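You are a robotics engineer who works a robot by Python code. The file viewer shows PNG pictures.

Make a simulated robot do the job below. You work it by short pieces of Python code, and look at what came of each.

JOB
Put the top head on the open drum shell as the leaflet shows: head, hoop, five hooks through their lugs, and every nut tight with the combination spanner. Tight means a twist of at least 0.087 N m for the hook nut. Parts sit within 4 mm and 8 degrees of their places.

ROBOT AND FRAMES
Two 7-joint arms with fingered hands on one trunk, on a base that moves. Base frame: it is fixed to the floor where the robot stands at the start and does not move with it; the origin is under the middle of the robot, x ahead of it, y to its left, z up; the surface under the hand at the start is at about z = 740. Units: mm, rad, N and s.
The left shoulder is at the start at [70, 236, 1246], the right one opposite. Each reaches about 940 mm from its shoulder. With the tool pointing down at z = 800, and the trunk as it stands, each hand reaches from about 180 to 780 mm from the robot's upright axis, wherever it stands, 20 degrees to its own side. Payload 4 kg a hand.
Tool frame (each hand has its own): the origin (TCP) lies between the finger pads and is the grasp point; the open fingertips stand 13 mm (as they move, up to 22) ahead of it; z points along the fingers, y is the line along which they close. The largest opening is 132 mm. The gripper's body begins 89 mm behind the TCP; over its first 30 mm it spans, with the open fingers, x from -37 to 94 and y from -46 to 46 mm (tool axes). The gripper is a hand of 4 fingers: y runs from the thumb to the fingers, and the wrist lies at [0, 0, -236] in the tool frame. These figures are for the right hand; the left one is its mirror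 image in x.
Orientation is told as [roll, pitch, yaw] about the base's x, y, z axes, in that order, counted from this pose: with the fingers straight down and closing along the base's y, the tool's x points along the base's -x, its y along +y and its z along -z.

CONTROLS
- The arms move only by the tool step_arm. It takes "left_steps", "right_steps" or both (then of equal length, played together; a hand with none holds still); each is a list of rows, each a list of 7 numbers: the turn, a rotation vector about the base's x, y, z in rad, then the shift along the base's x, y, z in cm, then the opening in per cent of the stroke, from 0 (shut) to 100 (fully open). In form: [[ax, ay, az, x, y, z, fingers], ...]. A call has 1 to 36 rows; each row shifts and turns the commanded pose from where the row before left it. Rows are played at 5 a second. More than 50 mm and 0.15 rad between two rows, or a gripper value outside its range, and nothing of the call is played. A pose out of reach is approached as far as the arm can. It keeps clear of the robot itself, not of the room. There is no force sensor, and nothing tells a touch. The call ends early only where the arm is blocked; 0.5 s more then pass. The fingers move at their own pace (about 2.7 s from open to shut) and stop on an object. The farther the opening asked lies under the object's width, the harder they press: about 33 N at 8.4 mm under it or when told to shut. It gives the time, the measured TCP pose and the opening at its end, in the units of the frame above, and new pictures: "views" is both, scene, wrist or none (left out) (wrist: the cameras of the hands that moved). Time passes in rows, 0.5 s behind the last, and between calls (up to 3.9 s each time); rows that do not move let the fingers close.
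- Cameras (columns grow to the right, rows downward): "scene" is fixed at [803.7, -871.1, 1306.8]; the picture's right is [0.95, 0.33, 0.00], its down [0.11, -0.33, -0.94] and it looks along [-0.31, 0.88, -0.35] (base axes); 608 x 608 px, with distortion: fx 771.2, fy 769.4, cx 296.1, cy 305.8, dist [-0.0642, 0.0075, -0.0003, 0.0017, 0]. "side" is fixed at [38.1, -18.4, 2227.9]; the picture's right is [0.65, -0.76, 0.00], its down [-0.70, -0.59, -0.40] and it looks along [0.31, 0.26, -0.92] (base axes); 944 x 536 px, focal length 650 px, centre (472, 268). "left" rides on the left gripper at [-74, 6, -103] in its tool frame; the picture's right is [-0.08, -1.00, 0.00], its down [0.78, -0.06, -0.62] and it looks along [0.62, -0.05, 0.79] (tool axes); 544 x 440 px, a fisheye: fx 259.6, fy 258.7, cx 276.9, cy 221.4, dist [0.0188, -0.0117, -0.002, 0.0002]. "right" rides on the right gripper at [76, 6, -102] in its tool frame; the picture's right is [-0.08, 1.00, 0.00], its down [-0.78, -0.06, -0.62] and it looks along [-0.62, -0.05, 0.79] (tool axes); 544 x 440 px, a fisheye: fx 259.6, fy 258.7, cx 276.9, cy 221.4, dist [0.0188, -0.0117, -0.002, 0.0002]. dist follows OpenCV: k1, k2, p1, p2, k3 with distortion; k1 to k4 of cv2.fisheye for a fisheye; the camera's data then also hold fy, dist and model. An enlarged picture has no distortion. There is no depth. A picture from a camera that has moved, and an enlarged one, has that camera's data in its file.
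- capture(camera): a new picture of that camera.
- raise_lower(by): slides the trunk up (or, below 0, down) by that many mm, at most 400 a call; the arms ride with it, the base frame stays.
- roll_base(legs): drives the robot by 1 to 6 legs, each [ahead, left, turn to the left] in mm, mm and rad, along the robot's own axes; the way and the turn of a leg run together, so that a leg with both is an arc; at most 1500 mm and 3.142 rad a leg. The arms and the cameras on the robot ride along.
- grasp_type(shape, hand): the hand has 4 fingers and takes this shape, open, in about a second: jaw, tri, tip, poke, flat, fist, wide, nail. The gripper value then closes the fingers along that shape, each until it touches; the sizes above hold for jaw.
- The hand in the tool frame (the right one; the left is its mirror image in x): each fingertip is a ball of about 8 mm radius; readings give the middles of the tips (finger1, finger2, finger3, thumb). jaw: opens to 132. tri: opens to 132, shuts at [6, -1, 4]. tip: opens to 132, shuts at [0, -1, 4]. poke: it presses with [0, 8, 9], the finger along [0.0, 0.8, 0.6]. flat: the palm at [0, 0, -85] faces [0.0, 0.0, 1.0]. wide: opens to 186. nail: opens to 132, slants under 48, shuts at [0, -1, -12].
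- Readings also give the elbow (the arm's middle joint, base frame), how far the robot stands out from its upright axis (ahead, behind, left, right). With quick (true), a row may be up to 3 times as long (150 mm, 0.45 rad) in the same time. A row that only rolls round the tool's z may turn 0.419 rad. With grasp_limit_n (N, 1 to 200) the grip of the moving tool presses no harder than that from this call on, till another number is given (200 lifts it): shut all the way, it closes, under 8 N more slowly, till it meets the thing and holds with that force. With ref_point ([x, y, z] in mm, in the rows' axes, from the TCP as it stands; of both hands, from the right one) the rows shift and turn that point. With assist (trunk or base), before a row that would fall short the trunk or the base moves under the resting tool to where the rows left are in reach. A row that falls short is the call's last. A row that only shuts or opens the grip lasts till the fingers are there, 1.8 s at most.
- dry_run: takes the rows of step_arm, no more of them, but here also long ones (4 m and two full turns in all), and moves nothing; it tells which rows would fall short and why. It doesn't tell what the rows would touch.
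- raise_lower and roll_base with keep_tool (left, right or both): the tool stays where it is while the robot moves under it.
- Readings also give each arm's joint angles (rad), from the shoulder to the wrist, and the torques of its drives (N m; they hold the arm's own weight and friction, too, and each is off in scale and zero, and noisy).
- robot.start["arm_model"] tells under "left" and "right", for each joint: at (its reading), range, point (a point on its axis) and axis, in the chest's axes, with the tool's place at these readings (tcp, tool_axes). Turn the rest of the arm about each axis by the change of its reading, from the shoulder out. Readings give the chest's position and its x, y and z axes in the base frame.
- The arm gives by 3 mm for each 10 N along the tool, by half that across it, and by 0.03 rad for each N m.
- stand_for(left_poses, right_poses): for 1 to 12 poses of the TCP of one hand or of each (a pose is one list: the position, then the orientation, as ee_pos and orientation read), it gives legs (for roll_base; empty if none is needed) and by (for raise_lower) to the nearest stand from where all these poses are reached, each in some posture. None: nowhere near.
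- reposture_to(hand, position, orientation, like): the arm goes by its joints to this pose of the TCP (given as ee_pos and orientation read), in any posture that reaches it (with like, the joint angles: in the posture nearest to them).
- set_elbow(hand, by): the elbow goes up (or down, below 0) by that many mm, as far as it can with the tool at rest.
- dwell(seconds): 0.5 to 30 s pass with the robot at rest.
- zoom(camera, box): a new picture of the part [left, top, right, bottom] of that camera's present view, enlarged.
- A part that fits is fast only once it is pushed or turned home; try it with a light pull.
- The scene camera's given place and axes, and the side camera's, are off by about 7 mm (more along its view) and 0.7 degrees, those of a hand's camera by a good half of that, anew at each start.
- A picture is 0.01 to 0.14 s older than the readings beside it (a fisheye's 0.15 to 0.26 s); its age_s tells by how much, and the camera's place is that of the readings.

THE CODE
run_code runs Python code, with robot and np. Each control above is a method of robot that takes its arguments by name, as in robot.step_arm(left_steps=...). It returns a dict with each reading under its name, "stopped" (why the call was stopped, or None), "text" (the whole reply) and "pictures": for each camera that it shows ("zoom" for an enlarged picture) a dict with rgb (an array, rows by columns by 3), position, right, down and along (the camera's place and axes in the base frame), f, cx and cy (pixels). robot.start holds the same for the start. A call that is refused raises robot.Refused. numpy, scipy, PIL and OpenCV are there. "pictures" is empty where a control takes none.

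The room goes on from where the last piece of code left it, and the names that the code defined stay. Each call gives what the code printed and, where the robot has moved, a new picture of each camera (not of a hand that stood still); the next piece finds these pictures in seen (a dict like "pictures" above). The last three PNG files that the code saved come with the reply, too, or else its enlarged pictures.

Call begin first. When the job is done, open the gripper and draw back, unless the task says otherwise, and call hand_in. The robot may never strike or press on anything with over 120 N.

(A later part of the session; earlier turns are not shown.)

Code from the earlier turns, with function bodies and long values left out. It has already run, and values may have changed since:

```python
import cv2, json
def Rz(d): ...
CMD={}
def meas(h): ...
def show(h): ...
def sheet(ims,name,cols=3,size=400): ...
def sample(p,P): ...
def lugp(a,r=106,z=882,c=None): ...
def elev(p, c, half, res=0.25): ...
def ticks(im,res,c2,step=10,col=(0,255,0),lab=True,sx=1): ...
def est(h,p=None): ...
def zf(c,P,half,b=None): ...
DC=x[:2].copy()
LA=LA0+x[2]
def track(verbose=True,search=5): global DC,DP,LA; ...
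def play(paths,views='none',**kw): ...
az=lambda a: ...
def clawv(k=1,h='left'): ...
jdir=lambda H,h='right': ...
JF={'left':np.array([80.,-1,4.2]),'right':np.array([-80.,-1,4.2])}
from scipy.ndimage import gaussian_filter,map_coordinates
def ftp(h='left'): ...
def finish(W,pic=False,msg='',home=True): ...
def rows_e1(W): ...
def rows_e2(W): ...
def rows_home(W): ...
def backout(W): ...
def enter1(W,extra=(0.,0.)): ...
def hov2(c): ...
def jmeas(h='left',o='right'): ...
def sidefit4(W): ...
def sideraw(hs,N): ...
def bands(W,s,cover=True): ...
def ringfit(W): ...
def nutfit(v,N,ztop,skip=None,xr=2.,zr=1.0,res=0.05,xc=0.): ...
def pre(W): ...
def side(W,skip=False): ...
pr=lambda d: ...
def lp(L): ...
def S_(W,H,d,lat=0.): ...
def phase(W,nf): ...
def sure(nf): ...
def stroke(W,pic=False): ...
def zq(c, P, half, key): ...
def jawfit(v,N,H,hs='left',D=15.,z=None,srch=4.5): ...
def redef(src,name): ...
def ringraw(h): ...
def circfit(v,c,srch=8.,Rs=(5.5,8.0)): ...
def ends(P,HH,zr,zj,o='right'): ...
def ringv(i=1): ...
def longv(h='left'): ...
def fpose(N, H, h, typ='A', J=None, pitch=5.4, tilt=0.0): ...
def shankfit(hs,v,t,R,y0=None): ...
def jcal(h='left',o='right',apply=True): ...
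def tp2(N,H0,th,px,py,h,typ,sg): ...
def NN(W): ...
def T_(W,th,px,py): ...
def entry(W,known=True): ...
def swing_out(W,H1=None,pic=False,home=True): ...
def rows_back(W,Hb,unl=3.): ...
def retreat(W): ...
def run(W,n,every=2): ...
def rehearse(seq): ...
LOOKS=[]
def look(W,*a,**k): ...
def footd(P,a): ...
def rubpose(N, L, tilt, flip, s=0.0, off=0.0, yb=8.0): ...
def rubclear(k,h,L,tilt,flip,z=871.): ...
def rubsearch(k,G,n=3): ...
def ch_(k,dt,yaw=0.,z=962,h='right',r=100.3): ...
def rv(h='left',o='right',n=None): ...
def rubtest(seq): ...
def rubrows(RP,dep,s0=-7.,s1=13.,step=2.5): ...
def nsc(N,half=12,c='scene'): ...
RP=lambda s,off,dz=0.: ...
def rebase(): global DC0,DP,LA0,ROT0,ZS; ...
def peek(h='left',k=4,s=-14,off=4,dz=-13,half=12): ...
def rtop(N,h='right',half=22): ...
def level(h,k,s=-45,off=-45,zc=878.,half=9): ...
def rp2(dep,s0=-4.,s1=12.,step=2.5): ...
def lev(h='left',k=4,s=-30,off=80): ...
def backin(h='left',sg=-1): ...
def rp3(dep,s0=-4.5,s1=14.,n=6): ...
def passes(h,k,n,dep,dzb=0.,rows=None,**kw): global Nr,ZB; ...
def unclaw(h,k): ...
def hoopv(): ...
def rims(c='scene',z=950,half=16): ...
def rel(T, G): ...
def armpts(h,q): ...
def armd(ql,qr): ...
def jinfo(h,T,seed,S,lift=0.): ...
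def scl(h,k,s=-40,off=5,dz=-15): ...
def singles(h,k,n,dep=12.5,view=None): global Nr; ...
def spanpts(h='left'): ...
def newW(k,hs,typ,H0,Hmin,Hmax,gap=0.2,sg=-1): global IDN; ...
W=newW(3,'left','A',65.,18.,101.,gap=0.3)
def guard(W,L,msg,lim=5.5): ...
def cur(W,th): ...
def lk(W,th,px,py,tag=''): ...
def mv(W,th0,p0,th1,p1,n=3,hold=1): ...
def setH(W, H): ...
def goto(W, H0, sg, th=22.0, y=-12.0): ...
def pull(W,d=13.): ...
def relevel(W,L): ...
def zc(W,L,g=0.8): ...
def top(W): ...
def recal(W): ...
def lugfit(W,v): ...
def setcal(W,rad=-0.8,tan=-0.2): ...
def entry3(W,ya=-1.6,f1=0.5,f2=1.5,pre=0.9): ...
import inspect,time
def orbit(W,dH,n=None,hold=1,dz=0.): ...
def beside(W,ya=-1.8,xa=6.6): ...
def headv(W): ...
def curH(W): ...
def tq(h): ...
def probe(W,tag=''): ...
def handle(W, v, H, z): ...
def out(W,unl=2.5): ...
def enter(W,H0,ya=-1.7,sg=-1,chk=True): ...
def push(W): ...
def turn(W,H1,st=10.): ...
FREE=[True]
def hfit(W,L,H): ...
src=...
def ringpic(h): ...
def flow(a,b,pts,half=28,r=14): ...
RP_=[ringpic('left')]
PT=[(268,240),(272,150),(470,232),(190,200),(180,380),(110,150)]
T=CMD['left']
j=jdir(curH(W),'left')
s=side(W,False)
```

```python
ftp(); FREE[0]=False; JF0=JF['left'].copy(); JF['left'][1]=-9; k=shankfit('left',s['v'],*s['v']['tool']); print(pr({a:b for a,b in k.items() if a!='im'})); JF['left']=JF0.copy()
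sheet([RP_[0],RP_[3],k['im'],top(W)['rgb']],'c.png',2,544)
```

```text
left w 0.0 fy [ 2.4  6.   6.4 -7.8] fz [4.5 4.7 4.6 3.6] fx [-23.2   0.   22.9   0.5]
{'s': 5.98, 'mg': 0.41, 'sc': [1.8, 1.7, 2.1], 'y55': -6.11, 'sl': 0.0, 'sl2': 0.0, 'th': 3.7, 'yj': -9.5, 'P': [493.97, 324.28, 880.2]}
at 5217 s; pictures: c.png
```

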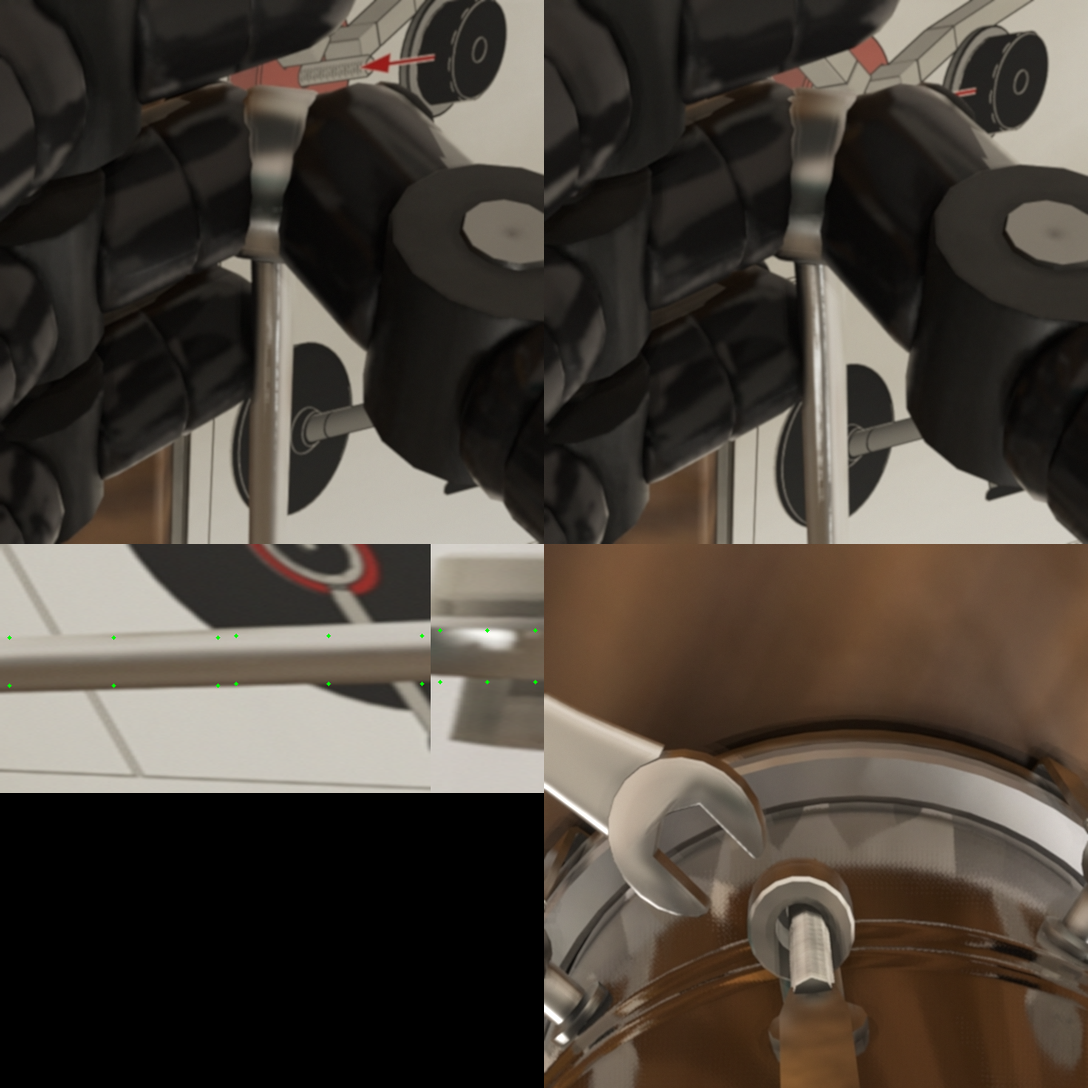

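```python
redef(inspect.getsource(shankfit).replace("(6. if FREE[0] else 0.7)","(0.1 if FREE[0]==2 else 6. if FREE[0] else 0.7)"),'shankfit')
src=inspect.getsource(enter)
src=src[:src.index("    if chk:")]+'''    FREE[0]=2; s=side(W,False); k=s['k']; ph=phase(W,s['nf']); W['nfim']=s['nf']['im']; dy=k['yj']-0.6-JF[hs][1]; FREE[0]=True
    print('caz %.1f (%.1f,%.1f) gap %.2f ph %.1f | dy %.1f (%.1f,%.1f)'%(s['nf']['caz'],s['nf']['s'],s['nf']['mg'],s['gap'],ph,dy,k['s'],k['mg'])); re=False
    if abs(dy)>0.7:
        if k['s']<6 or k['mg']<0.8: halt(W,'height fit unsure',k['im'],s['im'])
        JF[hs][1]+=dy; re=True
    if chk and 2.<abs(ph)<9 and s['nf']['mg']>1.0: H0+=ph; re=True
    if re: goto(W,H0,sg)
'''+src[src.index("    L=lk(W,TH,7,-12,'off')"):]
redef(src,'enter')
redef(inspect.getsource(probe).replace("hf,L['him']=hfit(W,L,H); L['ha']=hf[:,1].mean(); ","").replace("'sh %.1f %.1f y %.1f %.1f'%(hf[0,1],hf[1,1],hf[0,2],hf[1,2]),",""),'probe')
JF['left'][1]=-10.2; W['c'][2]=0; LOOKS.clear(); t_=time.time(); r=enter(W,38.); print(r,time.time()-t_)
if r=='ok': print(turn(W,100.,15.5))
print(time.time()-t_); sheet(LOOKS[-1],'c.png',2,600)
```

```text
caz 42.8 (3.0,0.6) gap 0.45 ph 19.4 | dy -2.5 (8.8,2.4)
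off cmd [  7. -12.] tip 4.4 -12.7 e -3.6 -0.1 u 0.1 -0.2 z 875.6(8.4) a -1.5 s 2.9 ph 23(3.8,0.6)
beside cmd [ 8.8 -4.1] tip 5.1 -5.5 e -2.2 -0.1 u 0.1 -0.2 z 875.1(7.6) a -3.0 s 2.3 ph 23(4.9,3.4)
beside cmd [ 9.9 -3.5] tip 6.3 -4.3 e -1.0 1.1 u 0.1 -0.2 z 875.6(8.0) a -2.5 s 2.1 ph 24(3.5,1.1)
beside cmd [ 9.9 -1.4] tip 6.9 -2.7 e -0.4 -0.4 u 0.1 -0.2 z 875.8(5.1) a -3.0 s 2.2 ph 24(3.9,1.3)
beside cmd [ 9.5 -0.5] tip 6.1 -1.9 e -1.2 0.5 u 0.1 -0.2 z 876.0(7.9) a -3.5 s 2.3 ph 23(3.1,0.6)
touch cmd [ 7.8 -0.4] tip 5.3 -1.6 e -0.9 0.7 u 0.1 -0.2 z 877.1(8.8) a -3.0 s 2.2 ph 54(1.6,0.5)
half cmd [ 7.6 -0.5] tip 5.3 -1.6 e -0.9 0.7 u 0.2 -0.2 z 877.0(10.6) a -3.0 s 2.3 ph 1(1.6,0.3)
sq cmd [ 7.6 -0.2] tip 5.7 -0.4 e -0.4 2.1 u 0.2 0.1 z 873.7(9.4) a -2.0 s 2.1 ph 21(4.0,2.2)
in cmd [8.2 1.6] tip 5.6 1.6 e -0.4 1.4 u 0.4 0.1 z 873.8(8.9) a -3.0 s 1.9 ph 22(3.5,1.0)
home H 38.0 lag -0.32 yaw -0.46 | a -3.0 tip 5.4 6.7 z 874.1(9.4) s 1.7 ld [-0.37 -0.3 ] rel -0(1.5) fz 5.2 4.0 sep 13.1
ok 101.14688873291016
 H 50.4 lag 0.30 yaw -0.25 | a -3.0 tip 5.4 7.7 z 873.9(9.5) s 1.5 ld [-0.07 -0.23] rel -5(1.2) fz 5.2 4.0 sep 13.1
 H 62.8 lag 1.41 yaw -0.59 | a 6.0 tip 6.6 6.6 z 876.0(8.1) s 1.6 ld [-0.16 -0.22] rel -15(0.1) fz 5.2 4.0 sep 13.1
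 H 75.2 lag 0.51 yaw -0.23 | a -3.0 tip 5.4 7.5 z 874.4(7.2) s 1.7 ld [-0.04 -0.21] rel -5(1.5) fz 5.2 4.0 sep 13.1
 H 87.6 lag 0.87 yaw -0.12 | a -4.0 tip 5.3 7.6 z 874.5(6.6) s 1.7 ld [-0.09 -0.27] rel -6(2.8) fz 5.2 4.0 sep 13.1
 H 100.0 lag 0.39 yaw -0.19 | a -3.0 tip 5.3 7.6 z 874.2(9.7) s 1.5 ld [-0.23 -0.28] rel -5(2.6) fz 5.2 4.0 sep 13.1
True
144.58219742774963
at 5245 s; pictures: scene, left, side, c.png
```

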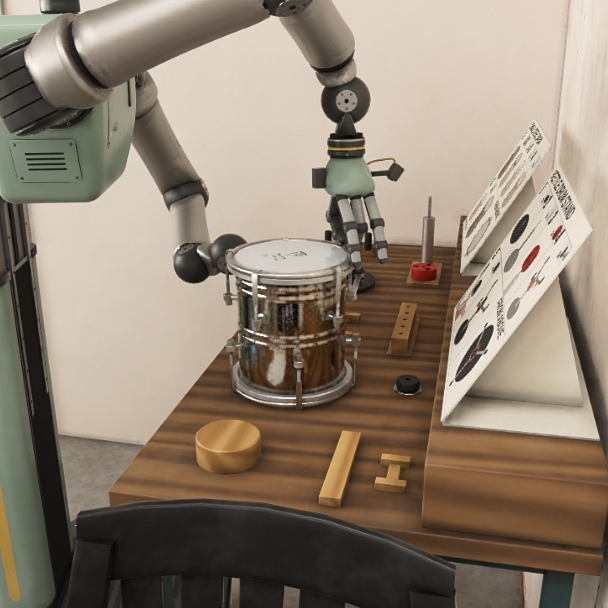

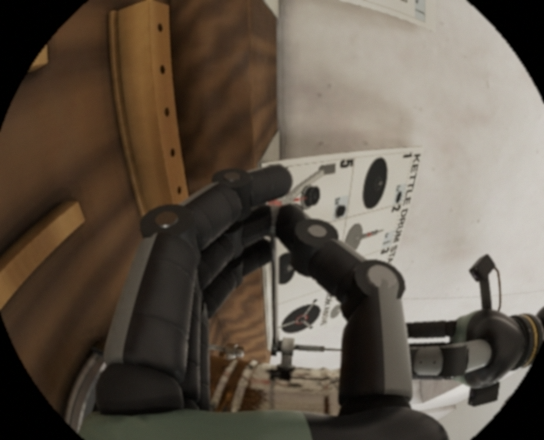

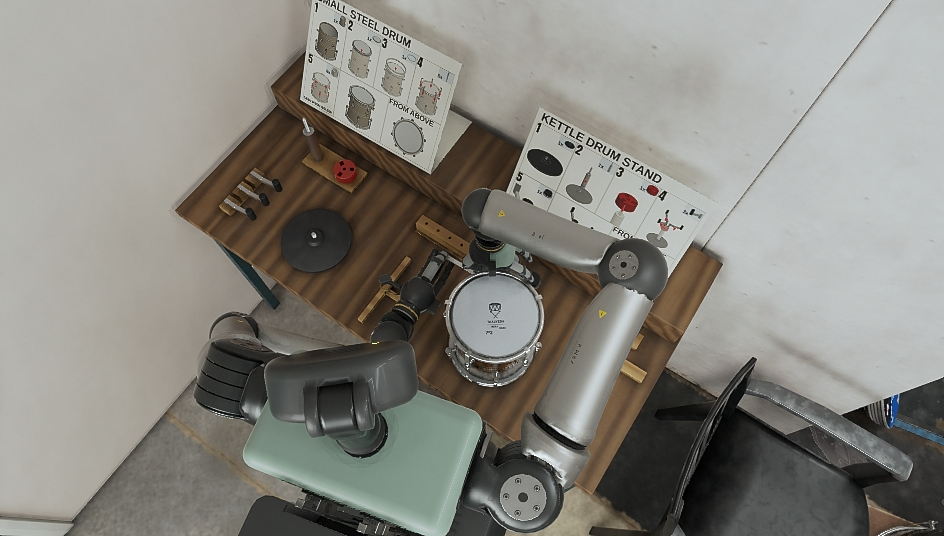

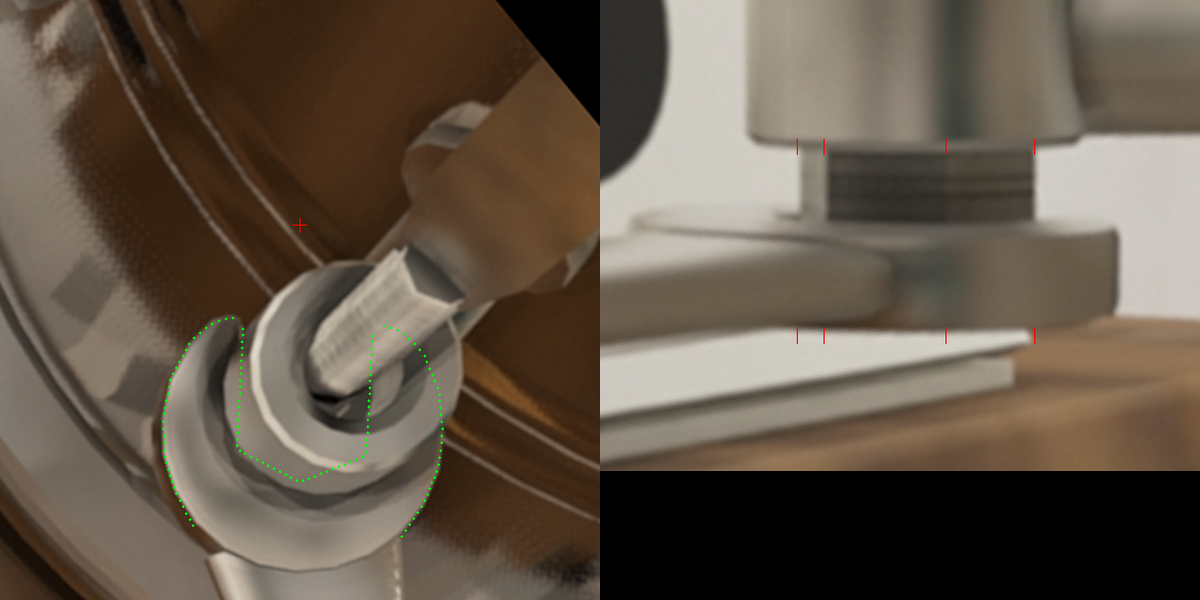

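```python
s_prev=s; out(W,3.); FREE[0]=2; s=side(W,False); print(s['k']['yj'],s['k']['s'],s['k']['mg'],s['zl'],s_prev['zl']); ftp()
def thr(s_):
    c=np.r_[W['N'][:2],s_['zl']+6]; return ticks(elev(s_['v'],c,15,0.04),0.04,6.,1)
sheet([thr(s_prev),thr(s),ringpic('left'),s['k']['im']],'c.png',2,750)
```

```text
-9.800000000000045 6.434499797797911 0.5882529217524617 879.25 879.4499999999999
left w 0.0 fy [ 1.9  5.8  6.4 -6.3] fz [4.3 5.2 4.6 2.5] fx [-22.7   0.3  22.9  -0.5]
at 5248 s; pictures: scene, left, side, c.png
```

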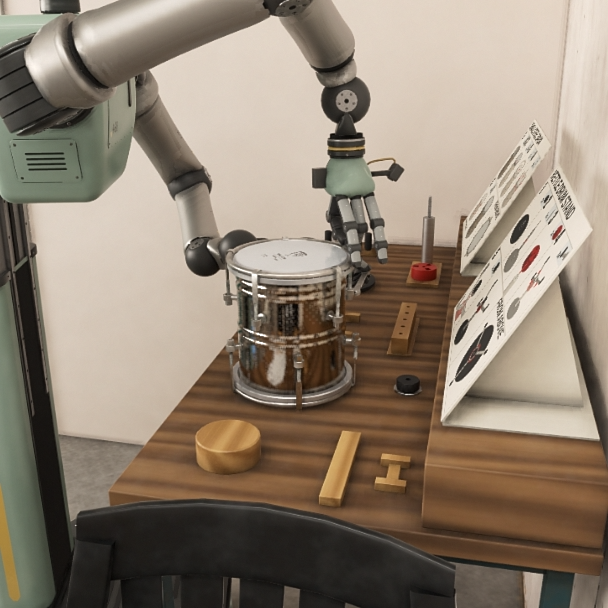

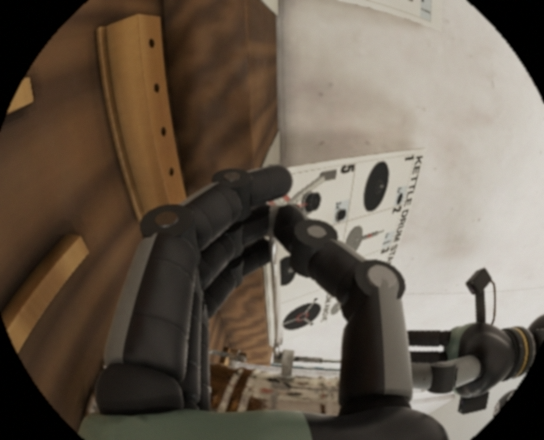

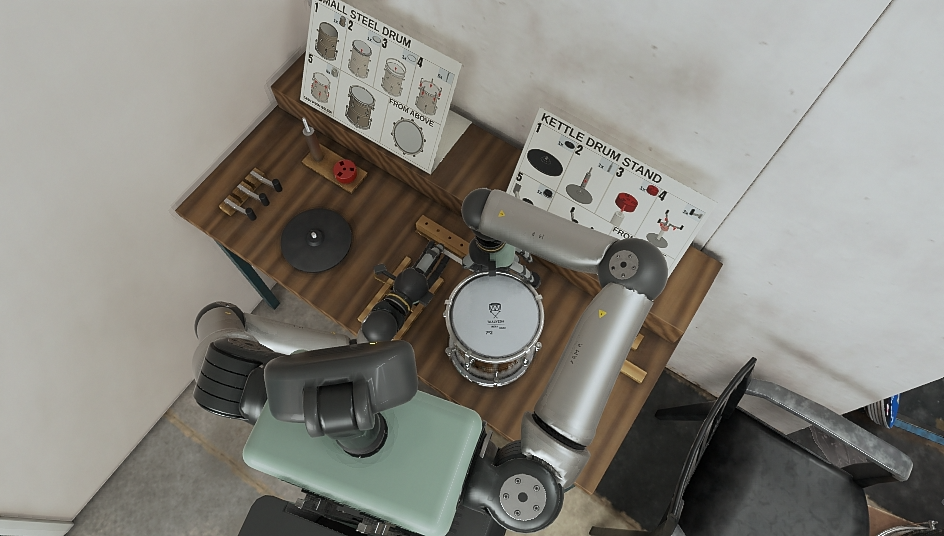

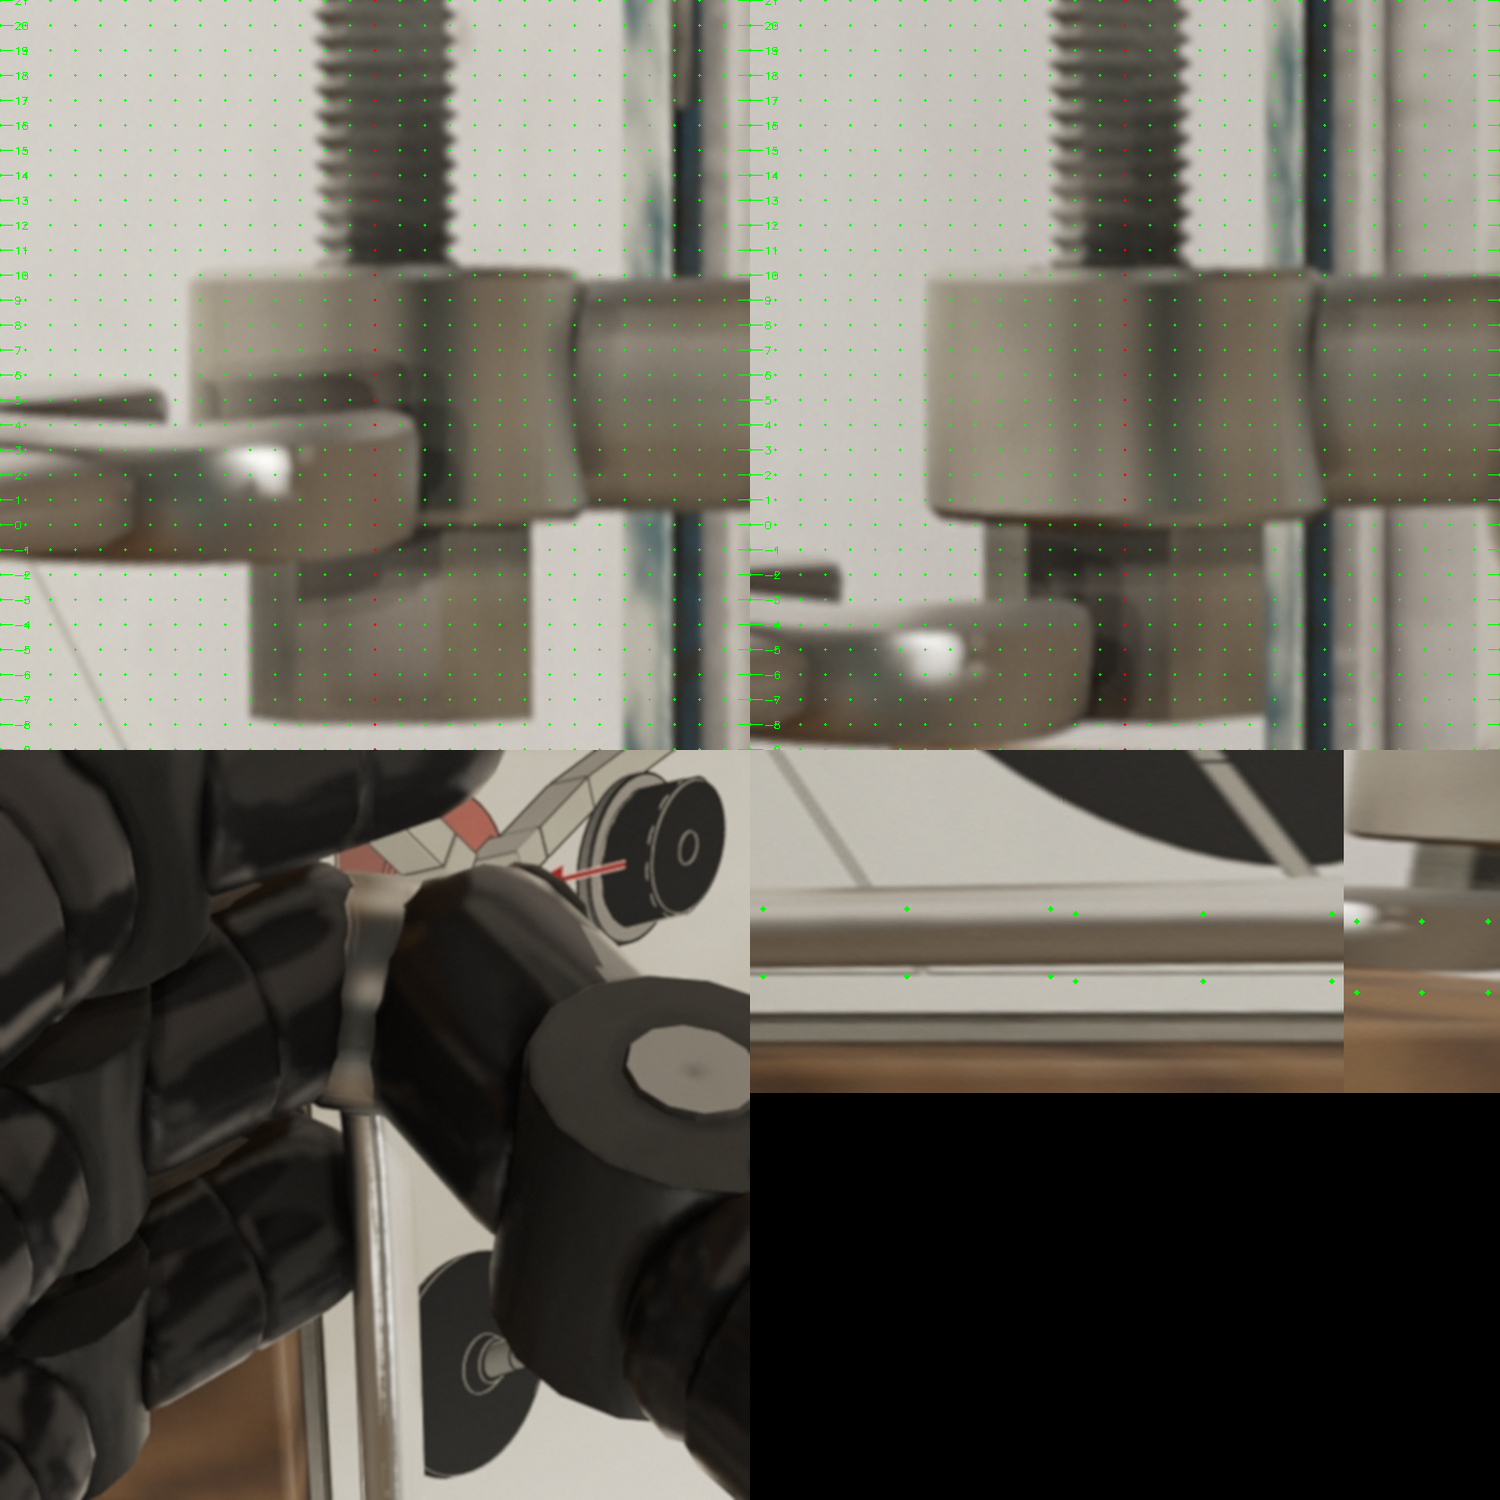

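```python
def prof(s_,x0,x1):
    c=np.r_[W['N'][:2],s_['zl']+6]; im=elev(s_['v'],c,17,0.02).astype(float).mean(-1); n=im.shape[0]; X=(np.arange(n)-(n-1)/2)*0.02; Z=6-(np.arange(n)-(n-1)/2)*0.02
    return Z,im[:,(X>x0)&(X<x1)].mean(1)
for s_,dx in ((s_prev,0.),(s,-0.6)):
    o=[]
    for x0,x1 in ((-2.5,-1.7),(2.6,3.4)):
        Z,p=prof(s_,x0+dx,x1+dx); m=(Z>11)&(Z<21); ph=np.angle(np.sum((p[m]-p[m].mean())*np.exp(2j*np.pi*Z[m])))/2/np.pi; o.append(round(ph%1,3))
    for x0,x1,z0,z1 in ((-7.1,-6.3,9.3,10.8),(6.8,7.8,9.5,11),(6.8,7.8,-0.6,1),(5.2,6.,-8.6,-7)):
        Z,p=prof(s_,x0+dx,x1+dx); g=np.abs(gaussian_filter(p,5,order=1)); m=(Z>z0)&(Z<z1); o.append(round(float(Z[m][g[m].argmax()]),2))
    print(o,s_['v']['position'])
```

```text
[np.float64(0.833), np.float64(0.911), 9.78, 10.26, 0.16, -7.82] [364.293 510.204 883.884]
[np.float64(0.843), np.float64(0.951), 9.76, 10.3, 0.12, -7.7] [368.463 512.39  890.02 ]
at 5248 s; pictures: none, as the robot has not moved
```

```python
ims=[]
for k in (3,4):
    c=lugp(LA[k],105.8,880.); v=zf('left',c,14); ims.append(ticks(elev(v,c,12,0.032),0.032,880.,1)); print(np.linalg.norm(v['position']-c))
ims.append(clawv(3,'right')); sheet(ims,'c.png',2,750)
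```

```text
240.78839629429618
Traceback (most recent call last):
  File "code667", line 3, in <module>
    c=lugp(LA[k],105.8,880.); v=zf('left',c,14); ims.append(ticks(elev(v,c,12,0.032),0.032,880.,1)); print(np.linalg.norm(v['position']-c))
                                                                  ~~~~^^^^^^^^^^^^^^
  File "code18", line 26, in elev
    d=np.array(c,float)-p['position']; d[2]=0; d/=np.linalg.norm(d); ex=np.array([d[1],-d[0],0])
                        ~^^^^^^^^^^^^
TypeError: 'NoneType' object is not subscriptable
at 5248 s; pictures: 11085_zoom.png
```

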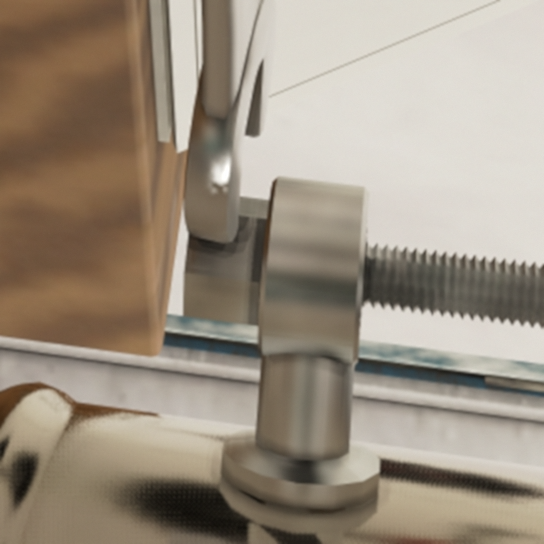

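```python
W['c'][2]=-9; goto(W,84.,-1); ims=[]
for k in (3,2):
    c=lugp(LA[k],105.8,880.); v=zf('left',c,14); ims.append(ticks(elev(v,c,12,0.032),0.032,880.,1)); print(np.linalg.norm(v['position']-c),v['position'])
ims.append(clawv(3,'right')); sheet(ims,'c.png',2,750); W['c'][2]=0
```

```text
244.70114877518486 [502.896 548.957 881.365]
367.6966884797988 [502.896 548.957 881.365]
at 5250 s; pictures: scene, left, side, c.png
```

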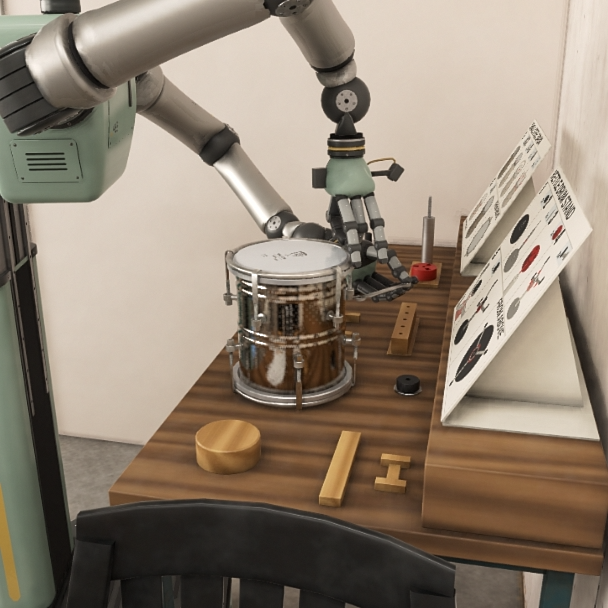

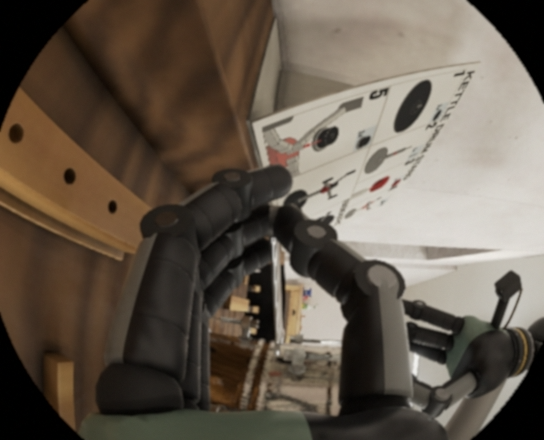

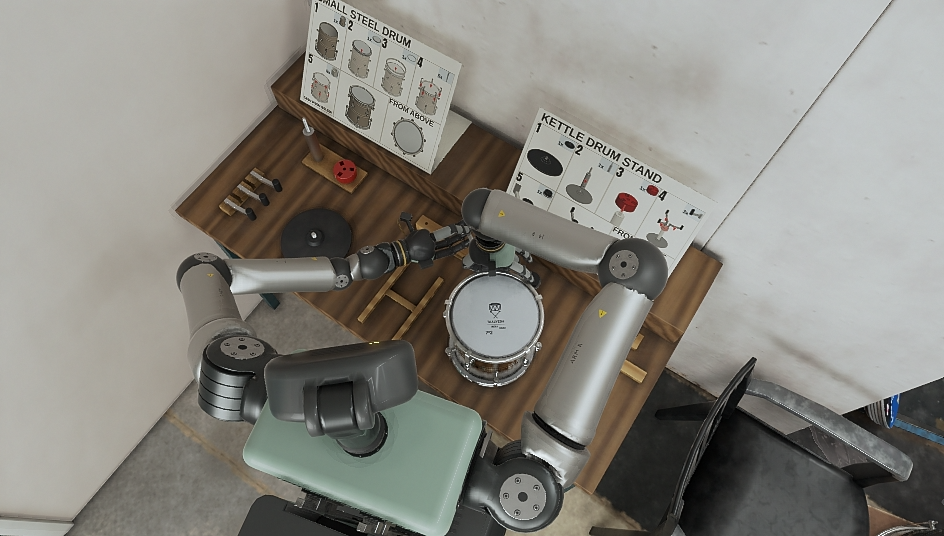

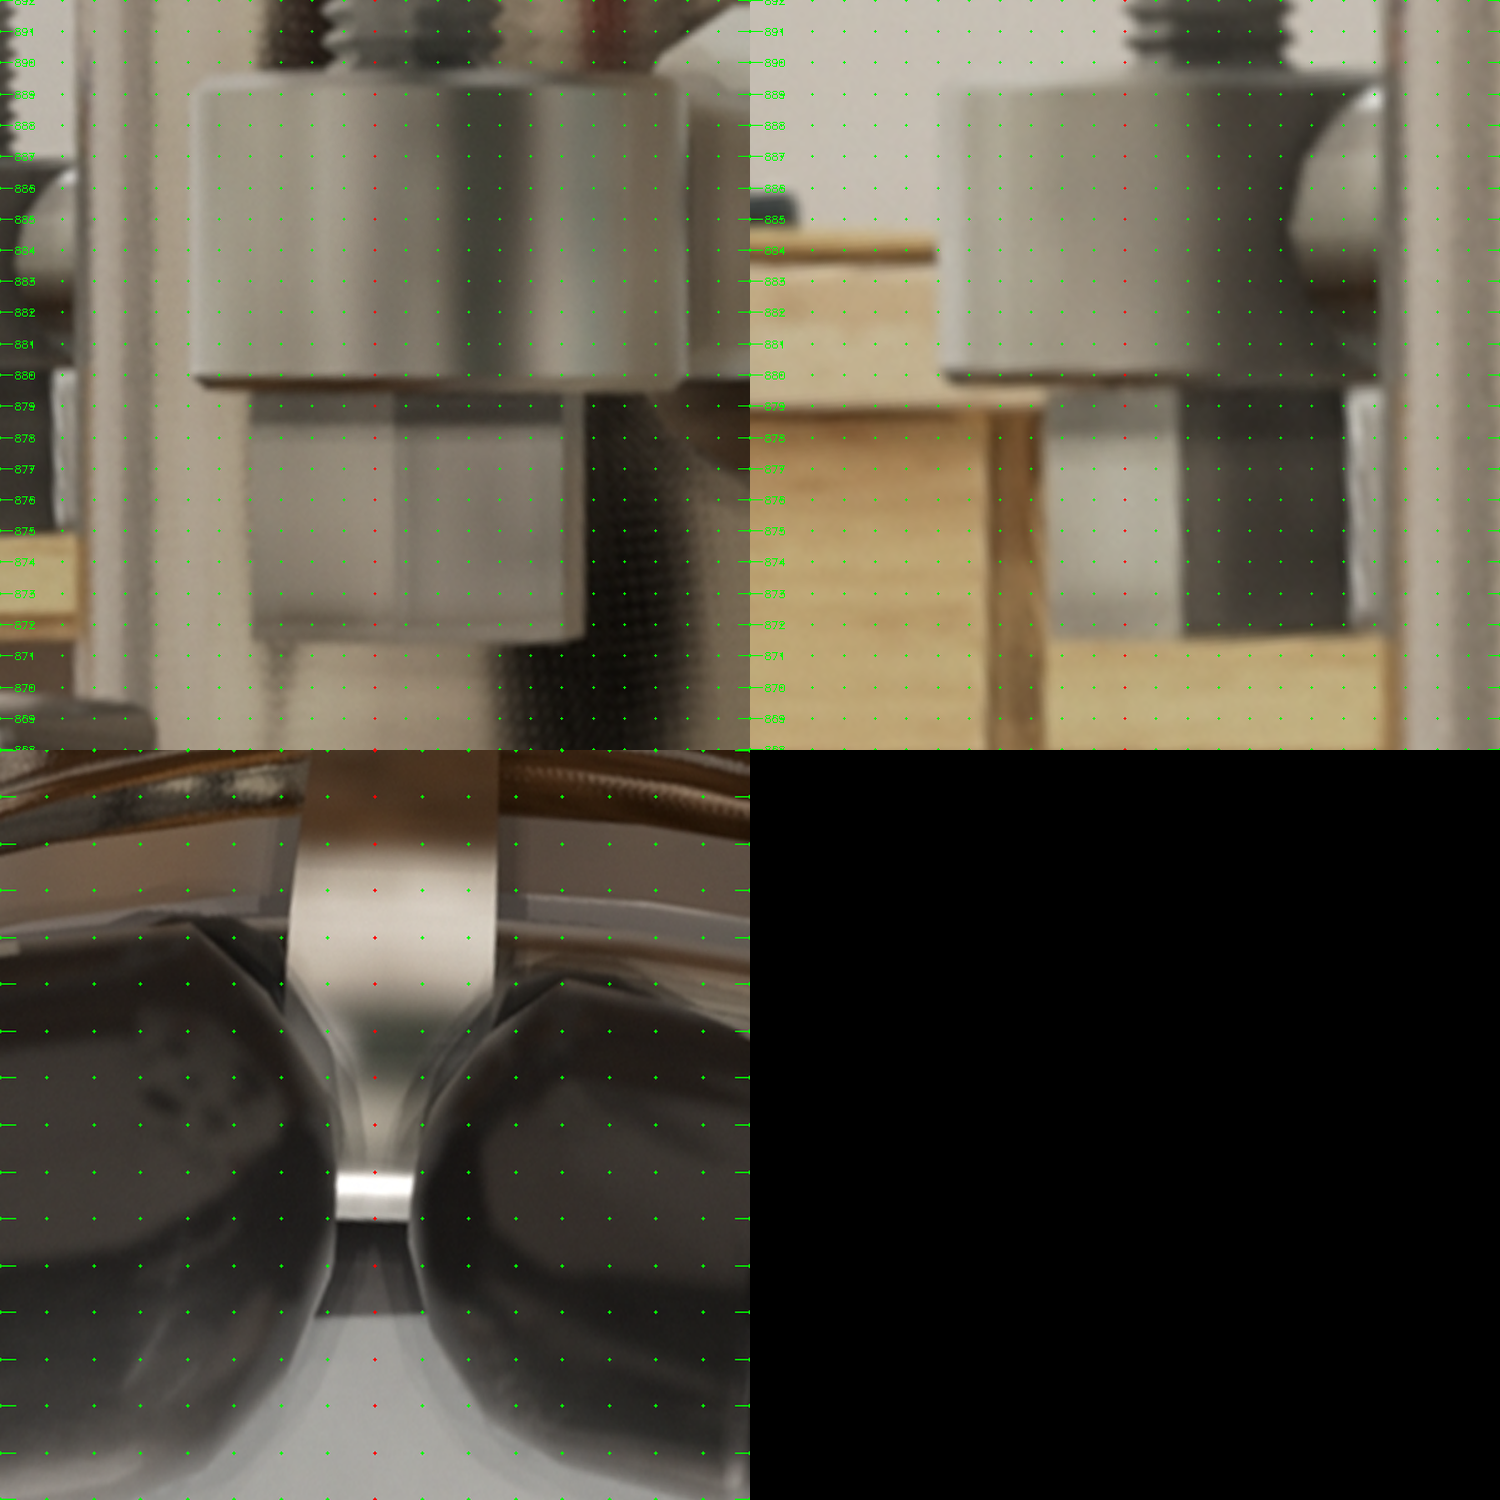

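```python
LOOKS.clear(); t_=time.time(); W['ang0']=-1.5; r=enter(W,37.5); print(r,time.time()-t_)
if r=='ok': print(turn(W,100.,10.5))
print(time.time()-t_); sheet(LOOKS[-1],'c.png',2,600)
```

```text
caz 20.5 (2.2,0.3) gap 0.30 ph -2.4 | dy -1.6 (9.3,2.7)
off cmd [  7. -12.] tip 3.2 -11.6 e -4.5 0.7 u 0.4 -0.5 z 876.2(7.7) a -1.5 s 2.6 ph 21(3.5,0.9)
beside cmd [ 9.9 -5.2] tip 5.1 -4.3 e -2.0 0.8 u 0.4 -0.5 z 874.1(7.4) a -3.0 s 2.2 ph 22(4.3,1.4)
beside cmd [10.9 -5.5] tip 5.8 -4.9 e -1.2 0.2 u 0.4 -0.5 z 875.7(6.5) a -3.0 s 2.2 ph 21(3.8,1.4)
beside cmd [11.4 -2.9] tip 6.6 -2.4 e -0.4 -0.4 u 0.4 -0.5 z 874.8(8.1) a -2.5 s 2.1 ph 22(4.6,1.6)
beside cmd [11.2 -2.3] tip 5.9 -1.1 e -1.2 0.9 u 0.4 -0.5 z 875.4(8.3) a -3.0 s 2.1 ph 21(4.6,2.2)
beside cmd [11.6 -2.8] tip 6.8 -1.8 e -0.2 0.1 u 0.4 -0.6 z 876.1(8.6) a -3.0 s 2.2 ph 21(2.3,0.3)
touch cmd [ 9.2 -2.7] tip 5.7 -1.6 e -0.2 0.4 u 0.5 -0.5 z 875.1(8.0) a -2.5 s 2.3 ph 21(4.6,1.8)
half cmd [ 9.  -2.8] tip 5.8 -1.3 e -0.1 0.7 u 0.5 -0.5 z 876.6(12.4) a -1.5 s 2.3 ph 51(1.0,0.2)
sq cmd [ 9.  -2.7] tip 5.8 -0.9 e -0.1 1.2 u 0.4 -0.4 z 875.8(13.3) a -1.5 s 2.2 ph 2(1.4,0.1)
in cmd [ 9.6 -0.9] tip 5.7 1.1 e -0.1 1.1 u 0.6 -0.3 z 874.9(12.0) a -3.0 s 2.0 ph 19(3.1,1.6)
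home H 37.5 lag -0.86 yaw -0.06 | a -3.0 tip 5.4 6.8 z 875.4(11.1) s 1.7 ld [-0.54 -0.46] rel -4(1.4) fz 5.3 3.5 sep 12.8
ok 98.82729196548462
 H 47.9 lag -0.88 yaw 0.09 | a -3.0 tip 5.5 7.2 z 874.9(8.2) s 1.6 ld [-0.35 -0.22] rel -8(1.3) fz 5.3 3.5 sep 12.8
 H 58.3 lag 0.10 yaw 0.07 | a -3.5 tip 5.5 7.1 z 875.4(9.8) s 1.7 ld [-0.37 -0.22] rel -5(0.2) fz 5.3 3.5 sep 12.8
 H 68.7 lag -2.32 yaw 0.17 | a 7.5 tip 6.7 6.9 z 874.3(8.3) s 1.6 ld [-0.33 -0.19] rel -6(3.2) fz 5.3 3.5 sep 12.8
 H 79.2 lag -1.70 yaw -0.04 | a -5.0 tip 1.2 10.0 z 874.6(3.5) s 0.7 ld [-2.19 -1.03] rel -10(2.3) fz 5.5 2.6 sep 9.3
stop
False
142.26104259490967
at 5278 s; pictures: scene, left, side, c.png
```

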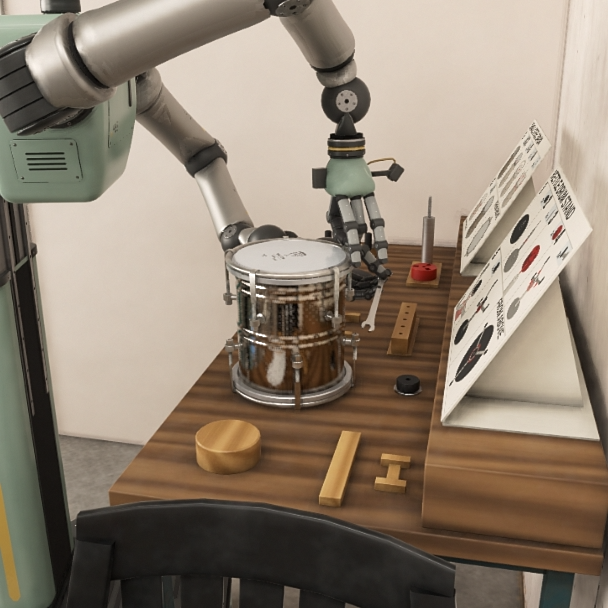

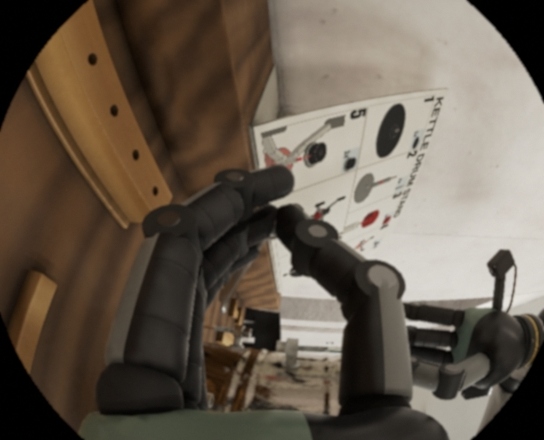

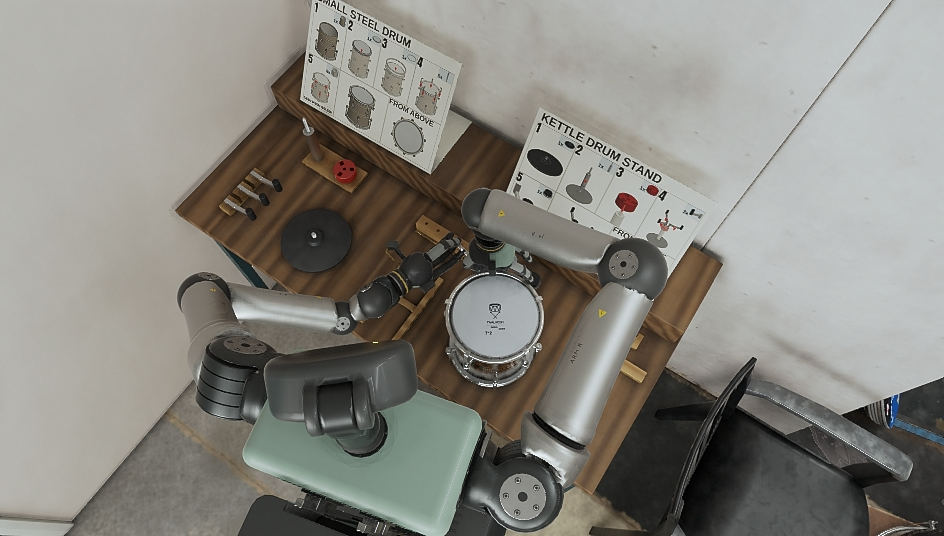

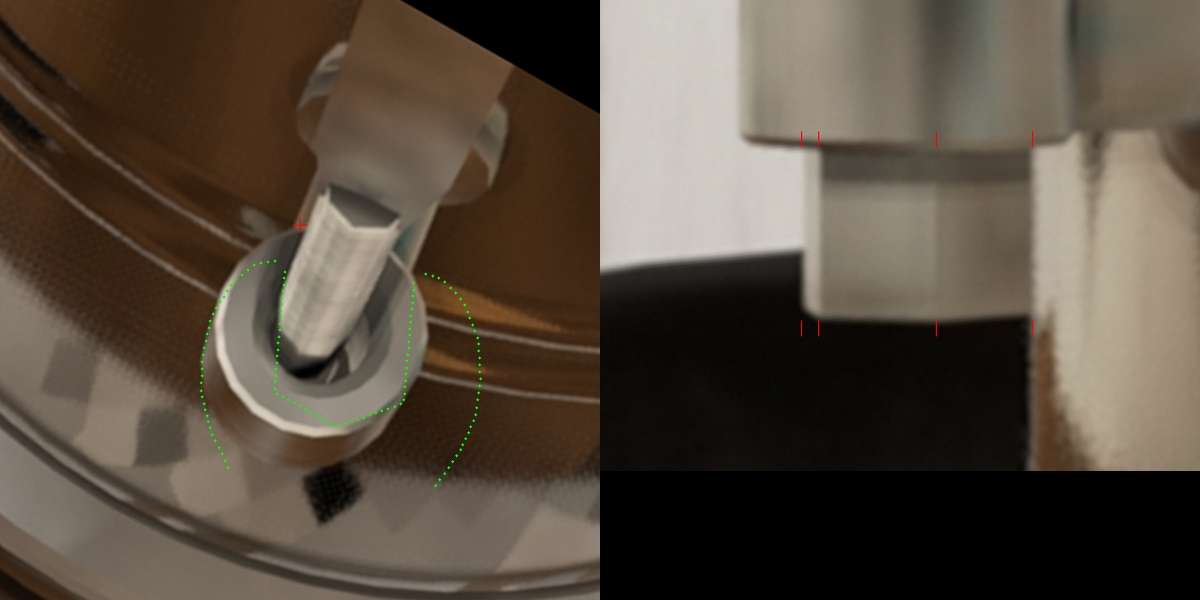

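```python
print(DC,LA); DC_old=np.array(DC).copy(); LA_old=np.array(LA).copy()
track(); print(DC,LA); show('right'); show('left')
v=zf('scene',[505,330,742],110); 
sheet([clawv(3,'right'),v['rgb'],W['ref']['rgb'],top(W)['rgb']],'c.png',2,600)
for L_ in LOOKS[-4:]: pass
sheet(sum(LOOKS[-4:-1],[]),'d.png',2,500)
```

```text
[412.865 231.921] [187.399 259.399 331.399 403.399 475.399]
drum [411.893 230.358  -1.   ] change [-0.972 -1.563 -0.996] res 0.05 [0.92, 0.84, 0.95]
[411.893 230.358] [186.403 258.403 330.403 402.403 474.403]
right pos [487.2 299.6 961.7] ori [   3.094    0.286 -139.057] w 0.1 err [0.611 0.929 0.   ] [ 0.115 -0.279  0.544] q [ 1.993  0.23  -2.007  1.794 -1.204  0.298 -1.974]
left pos [513.1 430.1 873.8] ori [-82.506  -6.875  79.928] w 0.0 err [-1.63   0.501 -1.291] [ 0.219  0.003 -0.041] q [ 0.602  0.82  -1.578  1.923  0.747 -0.314 -2.529]
at 5286 s; pictures: c.png, d.png
```

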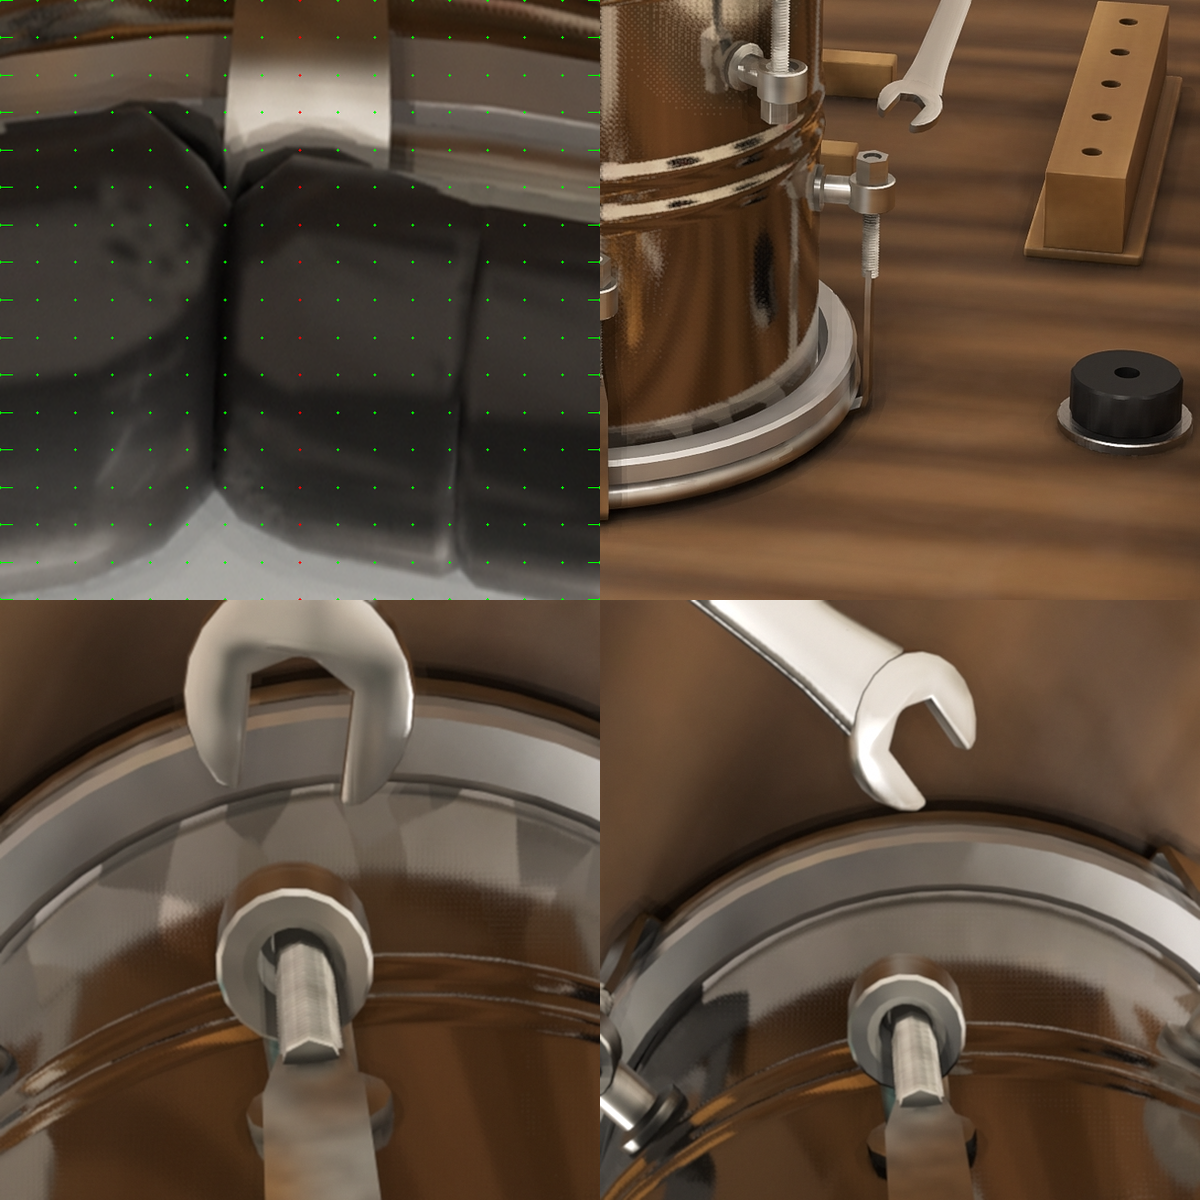

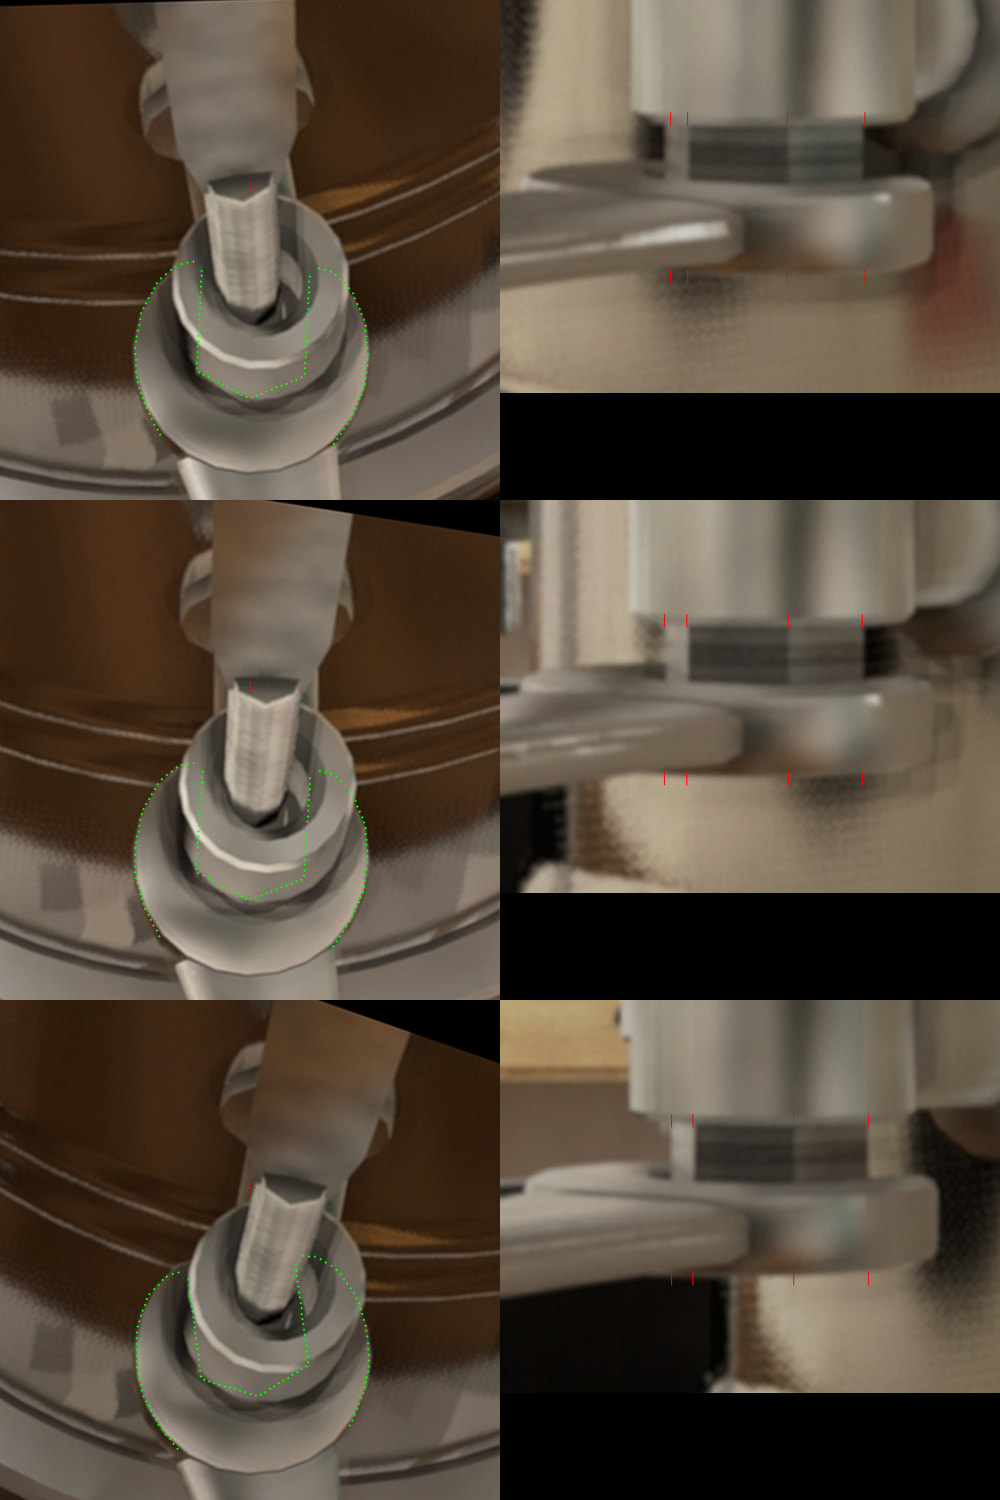

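```python
ftp(); ftp('right'); t,R=est('left')
a=zf('scene',[515,400,830],80); b=zf('side',[505,410,850],110); c=zf('left',t+R@np.array([15,15,0.]),70); d=zf('right',[510,380,810],110)
sheet([x['rgb'] for x in (a,b,c,d) if x is not None],'c.png',2,700)
```

```text
left w 0.0 fy [ 1.1  3.7 13.4 -5.6] fz [4.1 5.5 8.1 2.6] fx [-23.8  -0.2  23.   -0.3]
right w 0.1 fy [ 78.4   2.6  77.7 -10.1] fz [  4.2 -12.6   2.8 -12.7] fx [ 23.3  -0.5 -22.4   0.5]
at 5294 s; pictures: c.png
```

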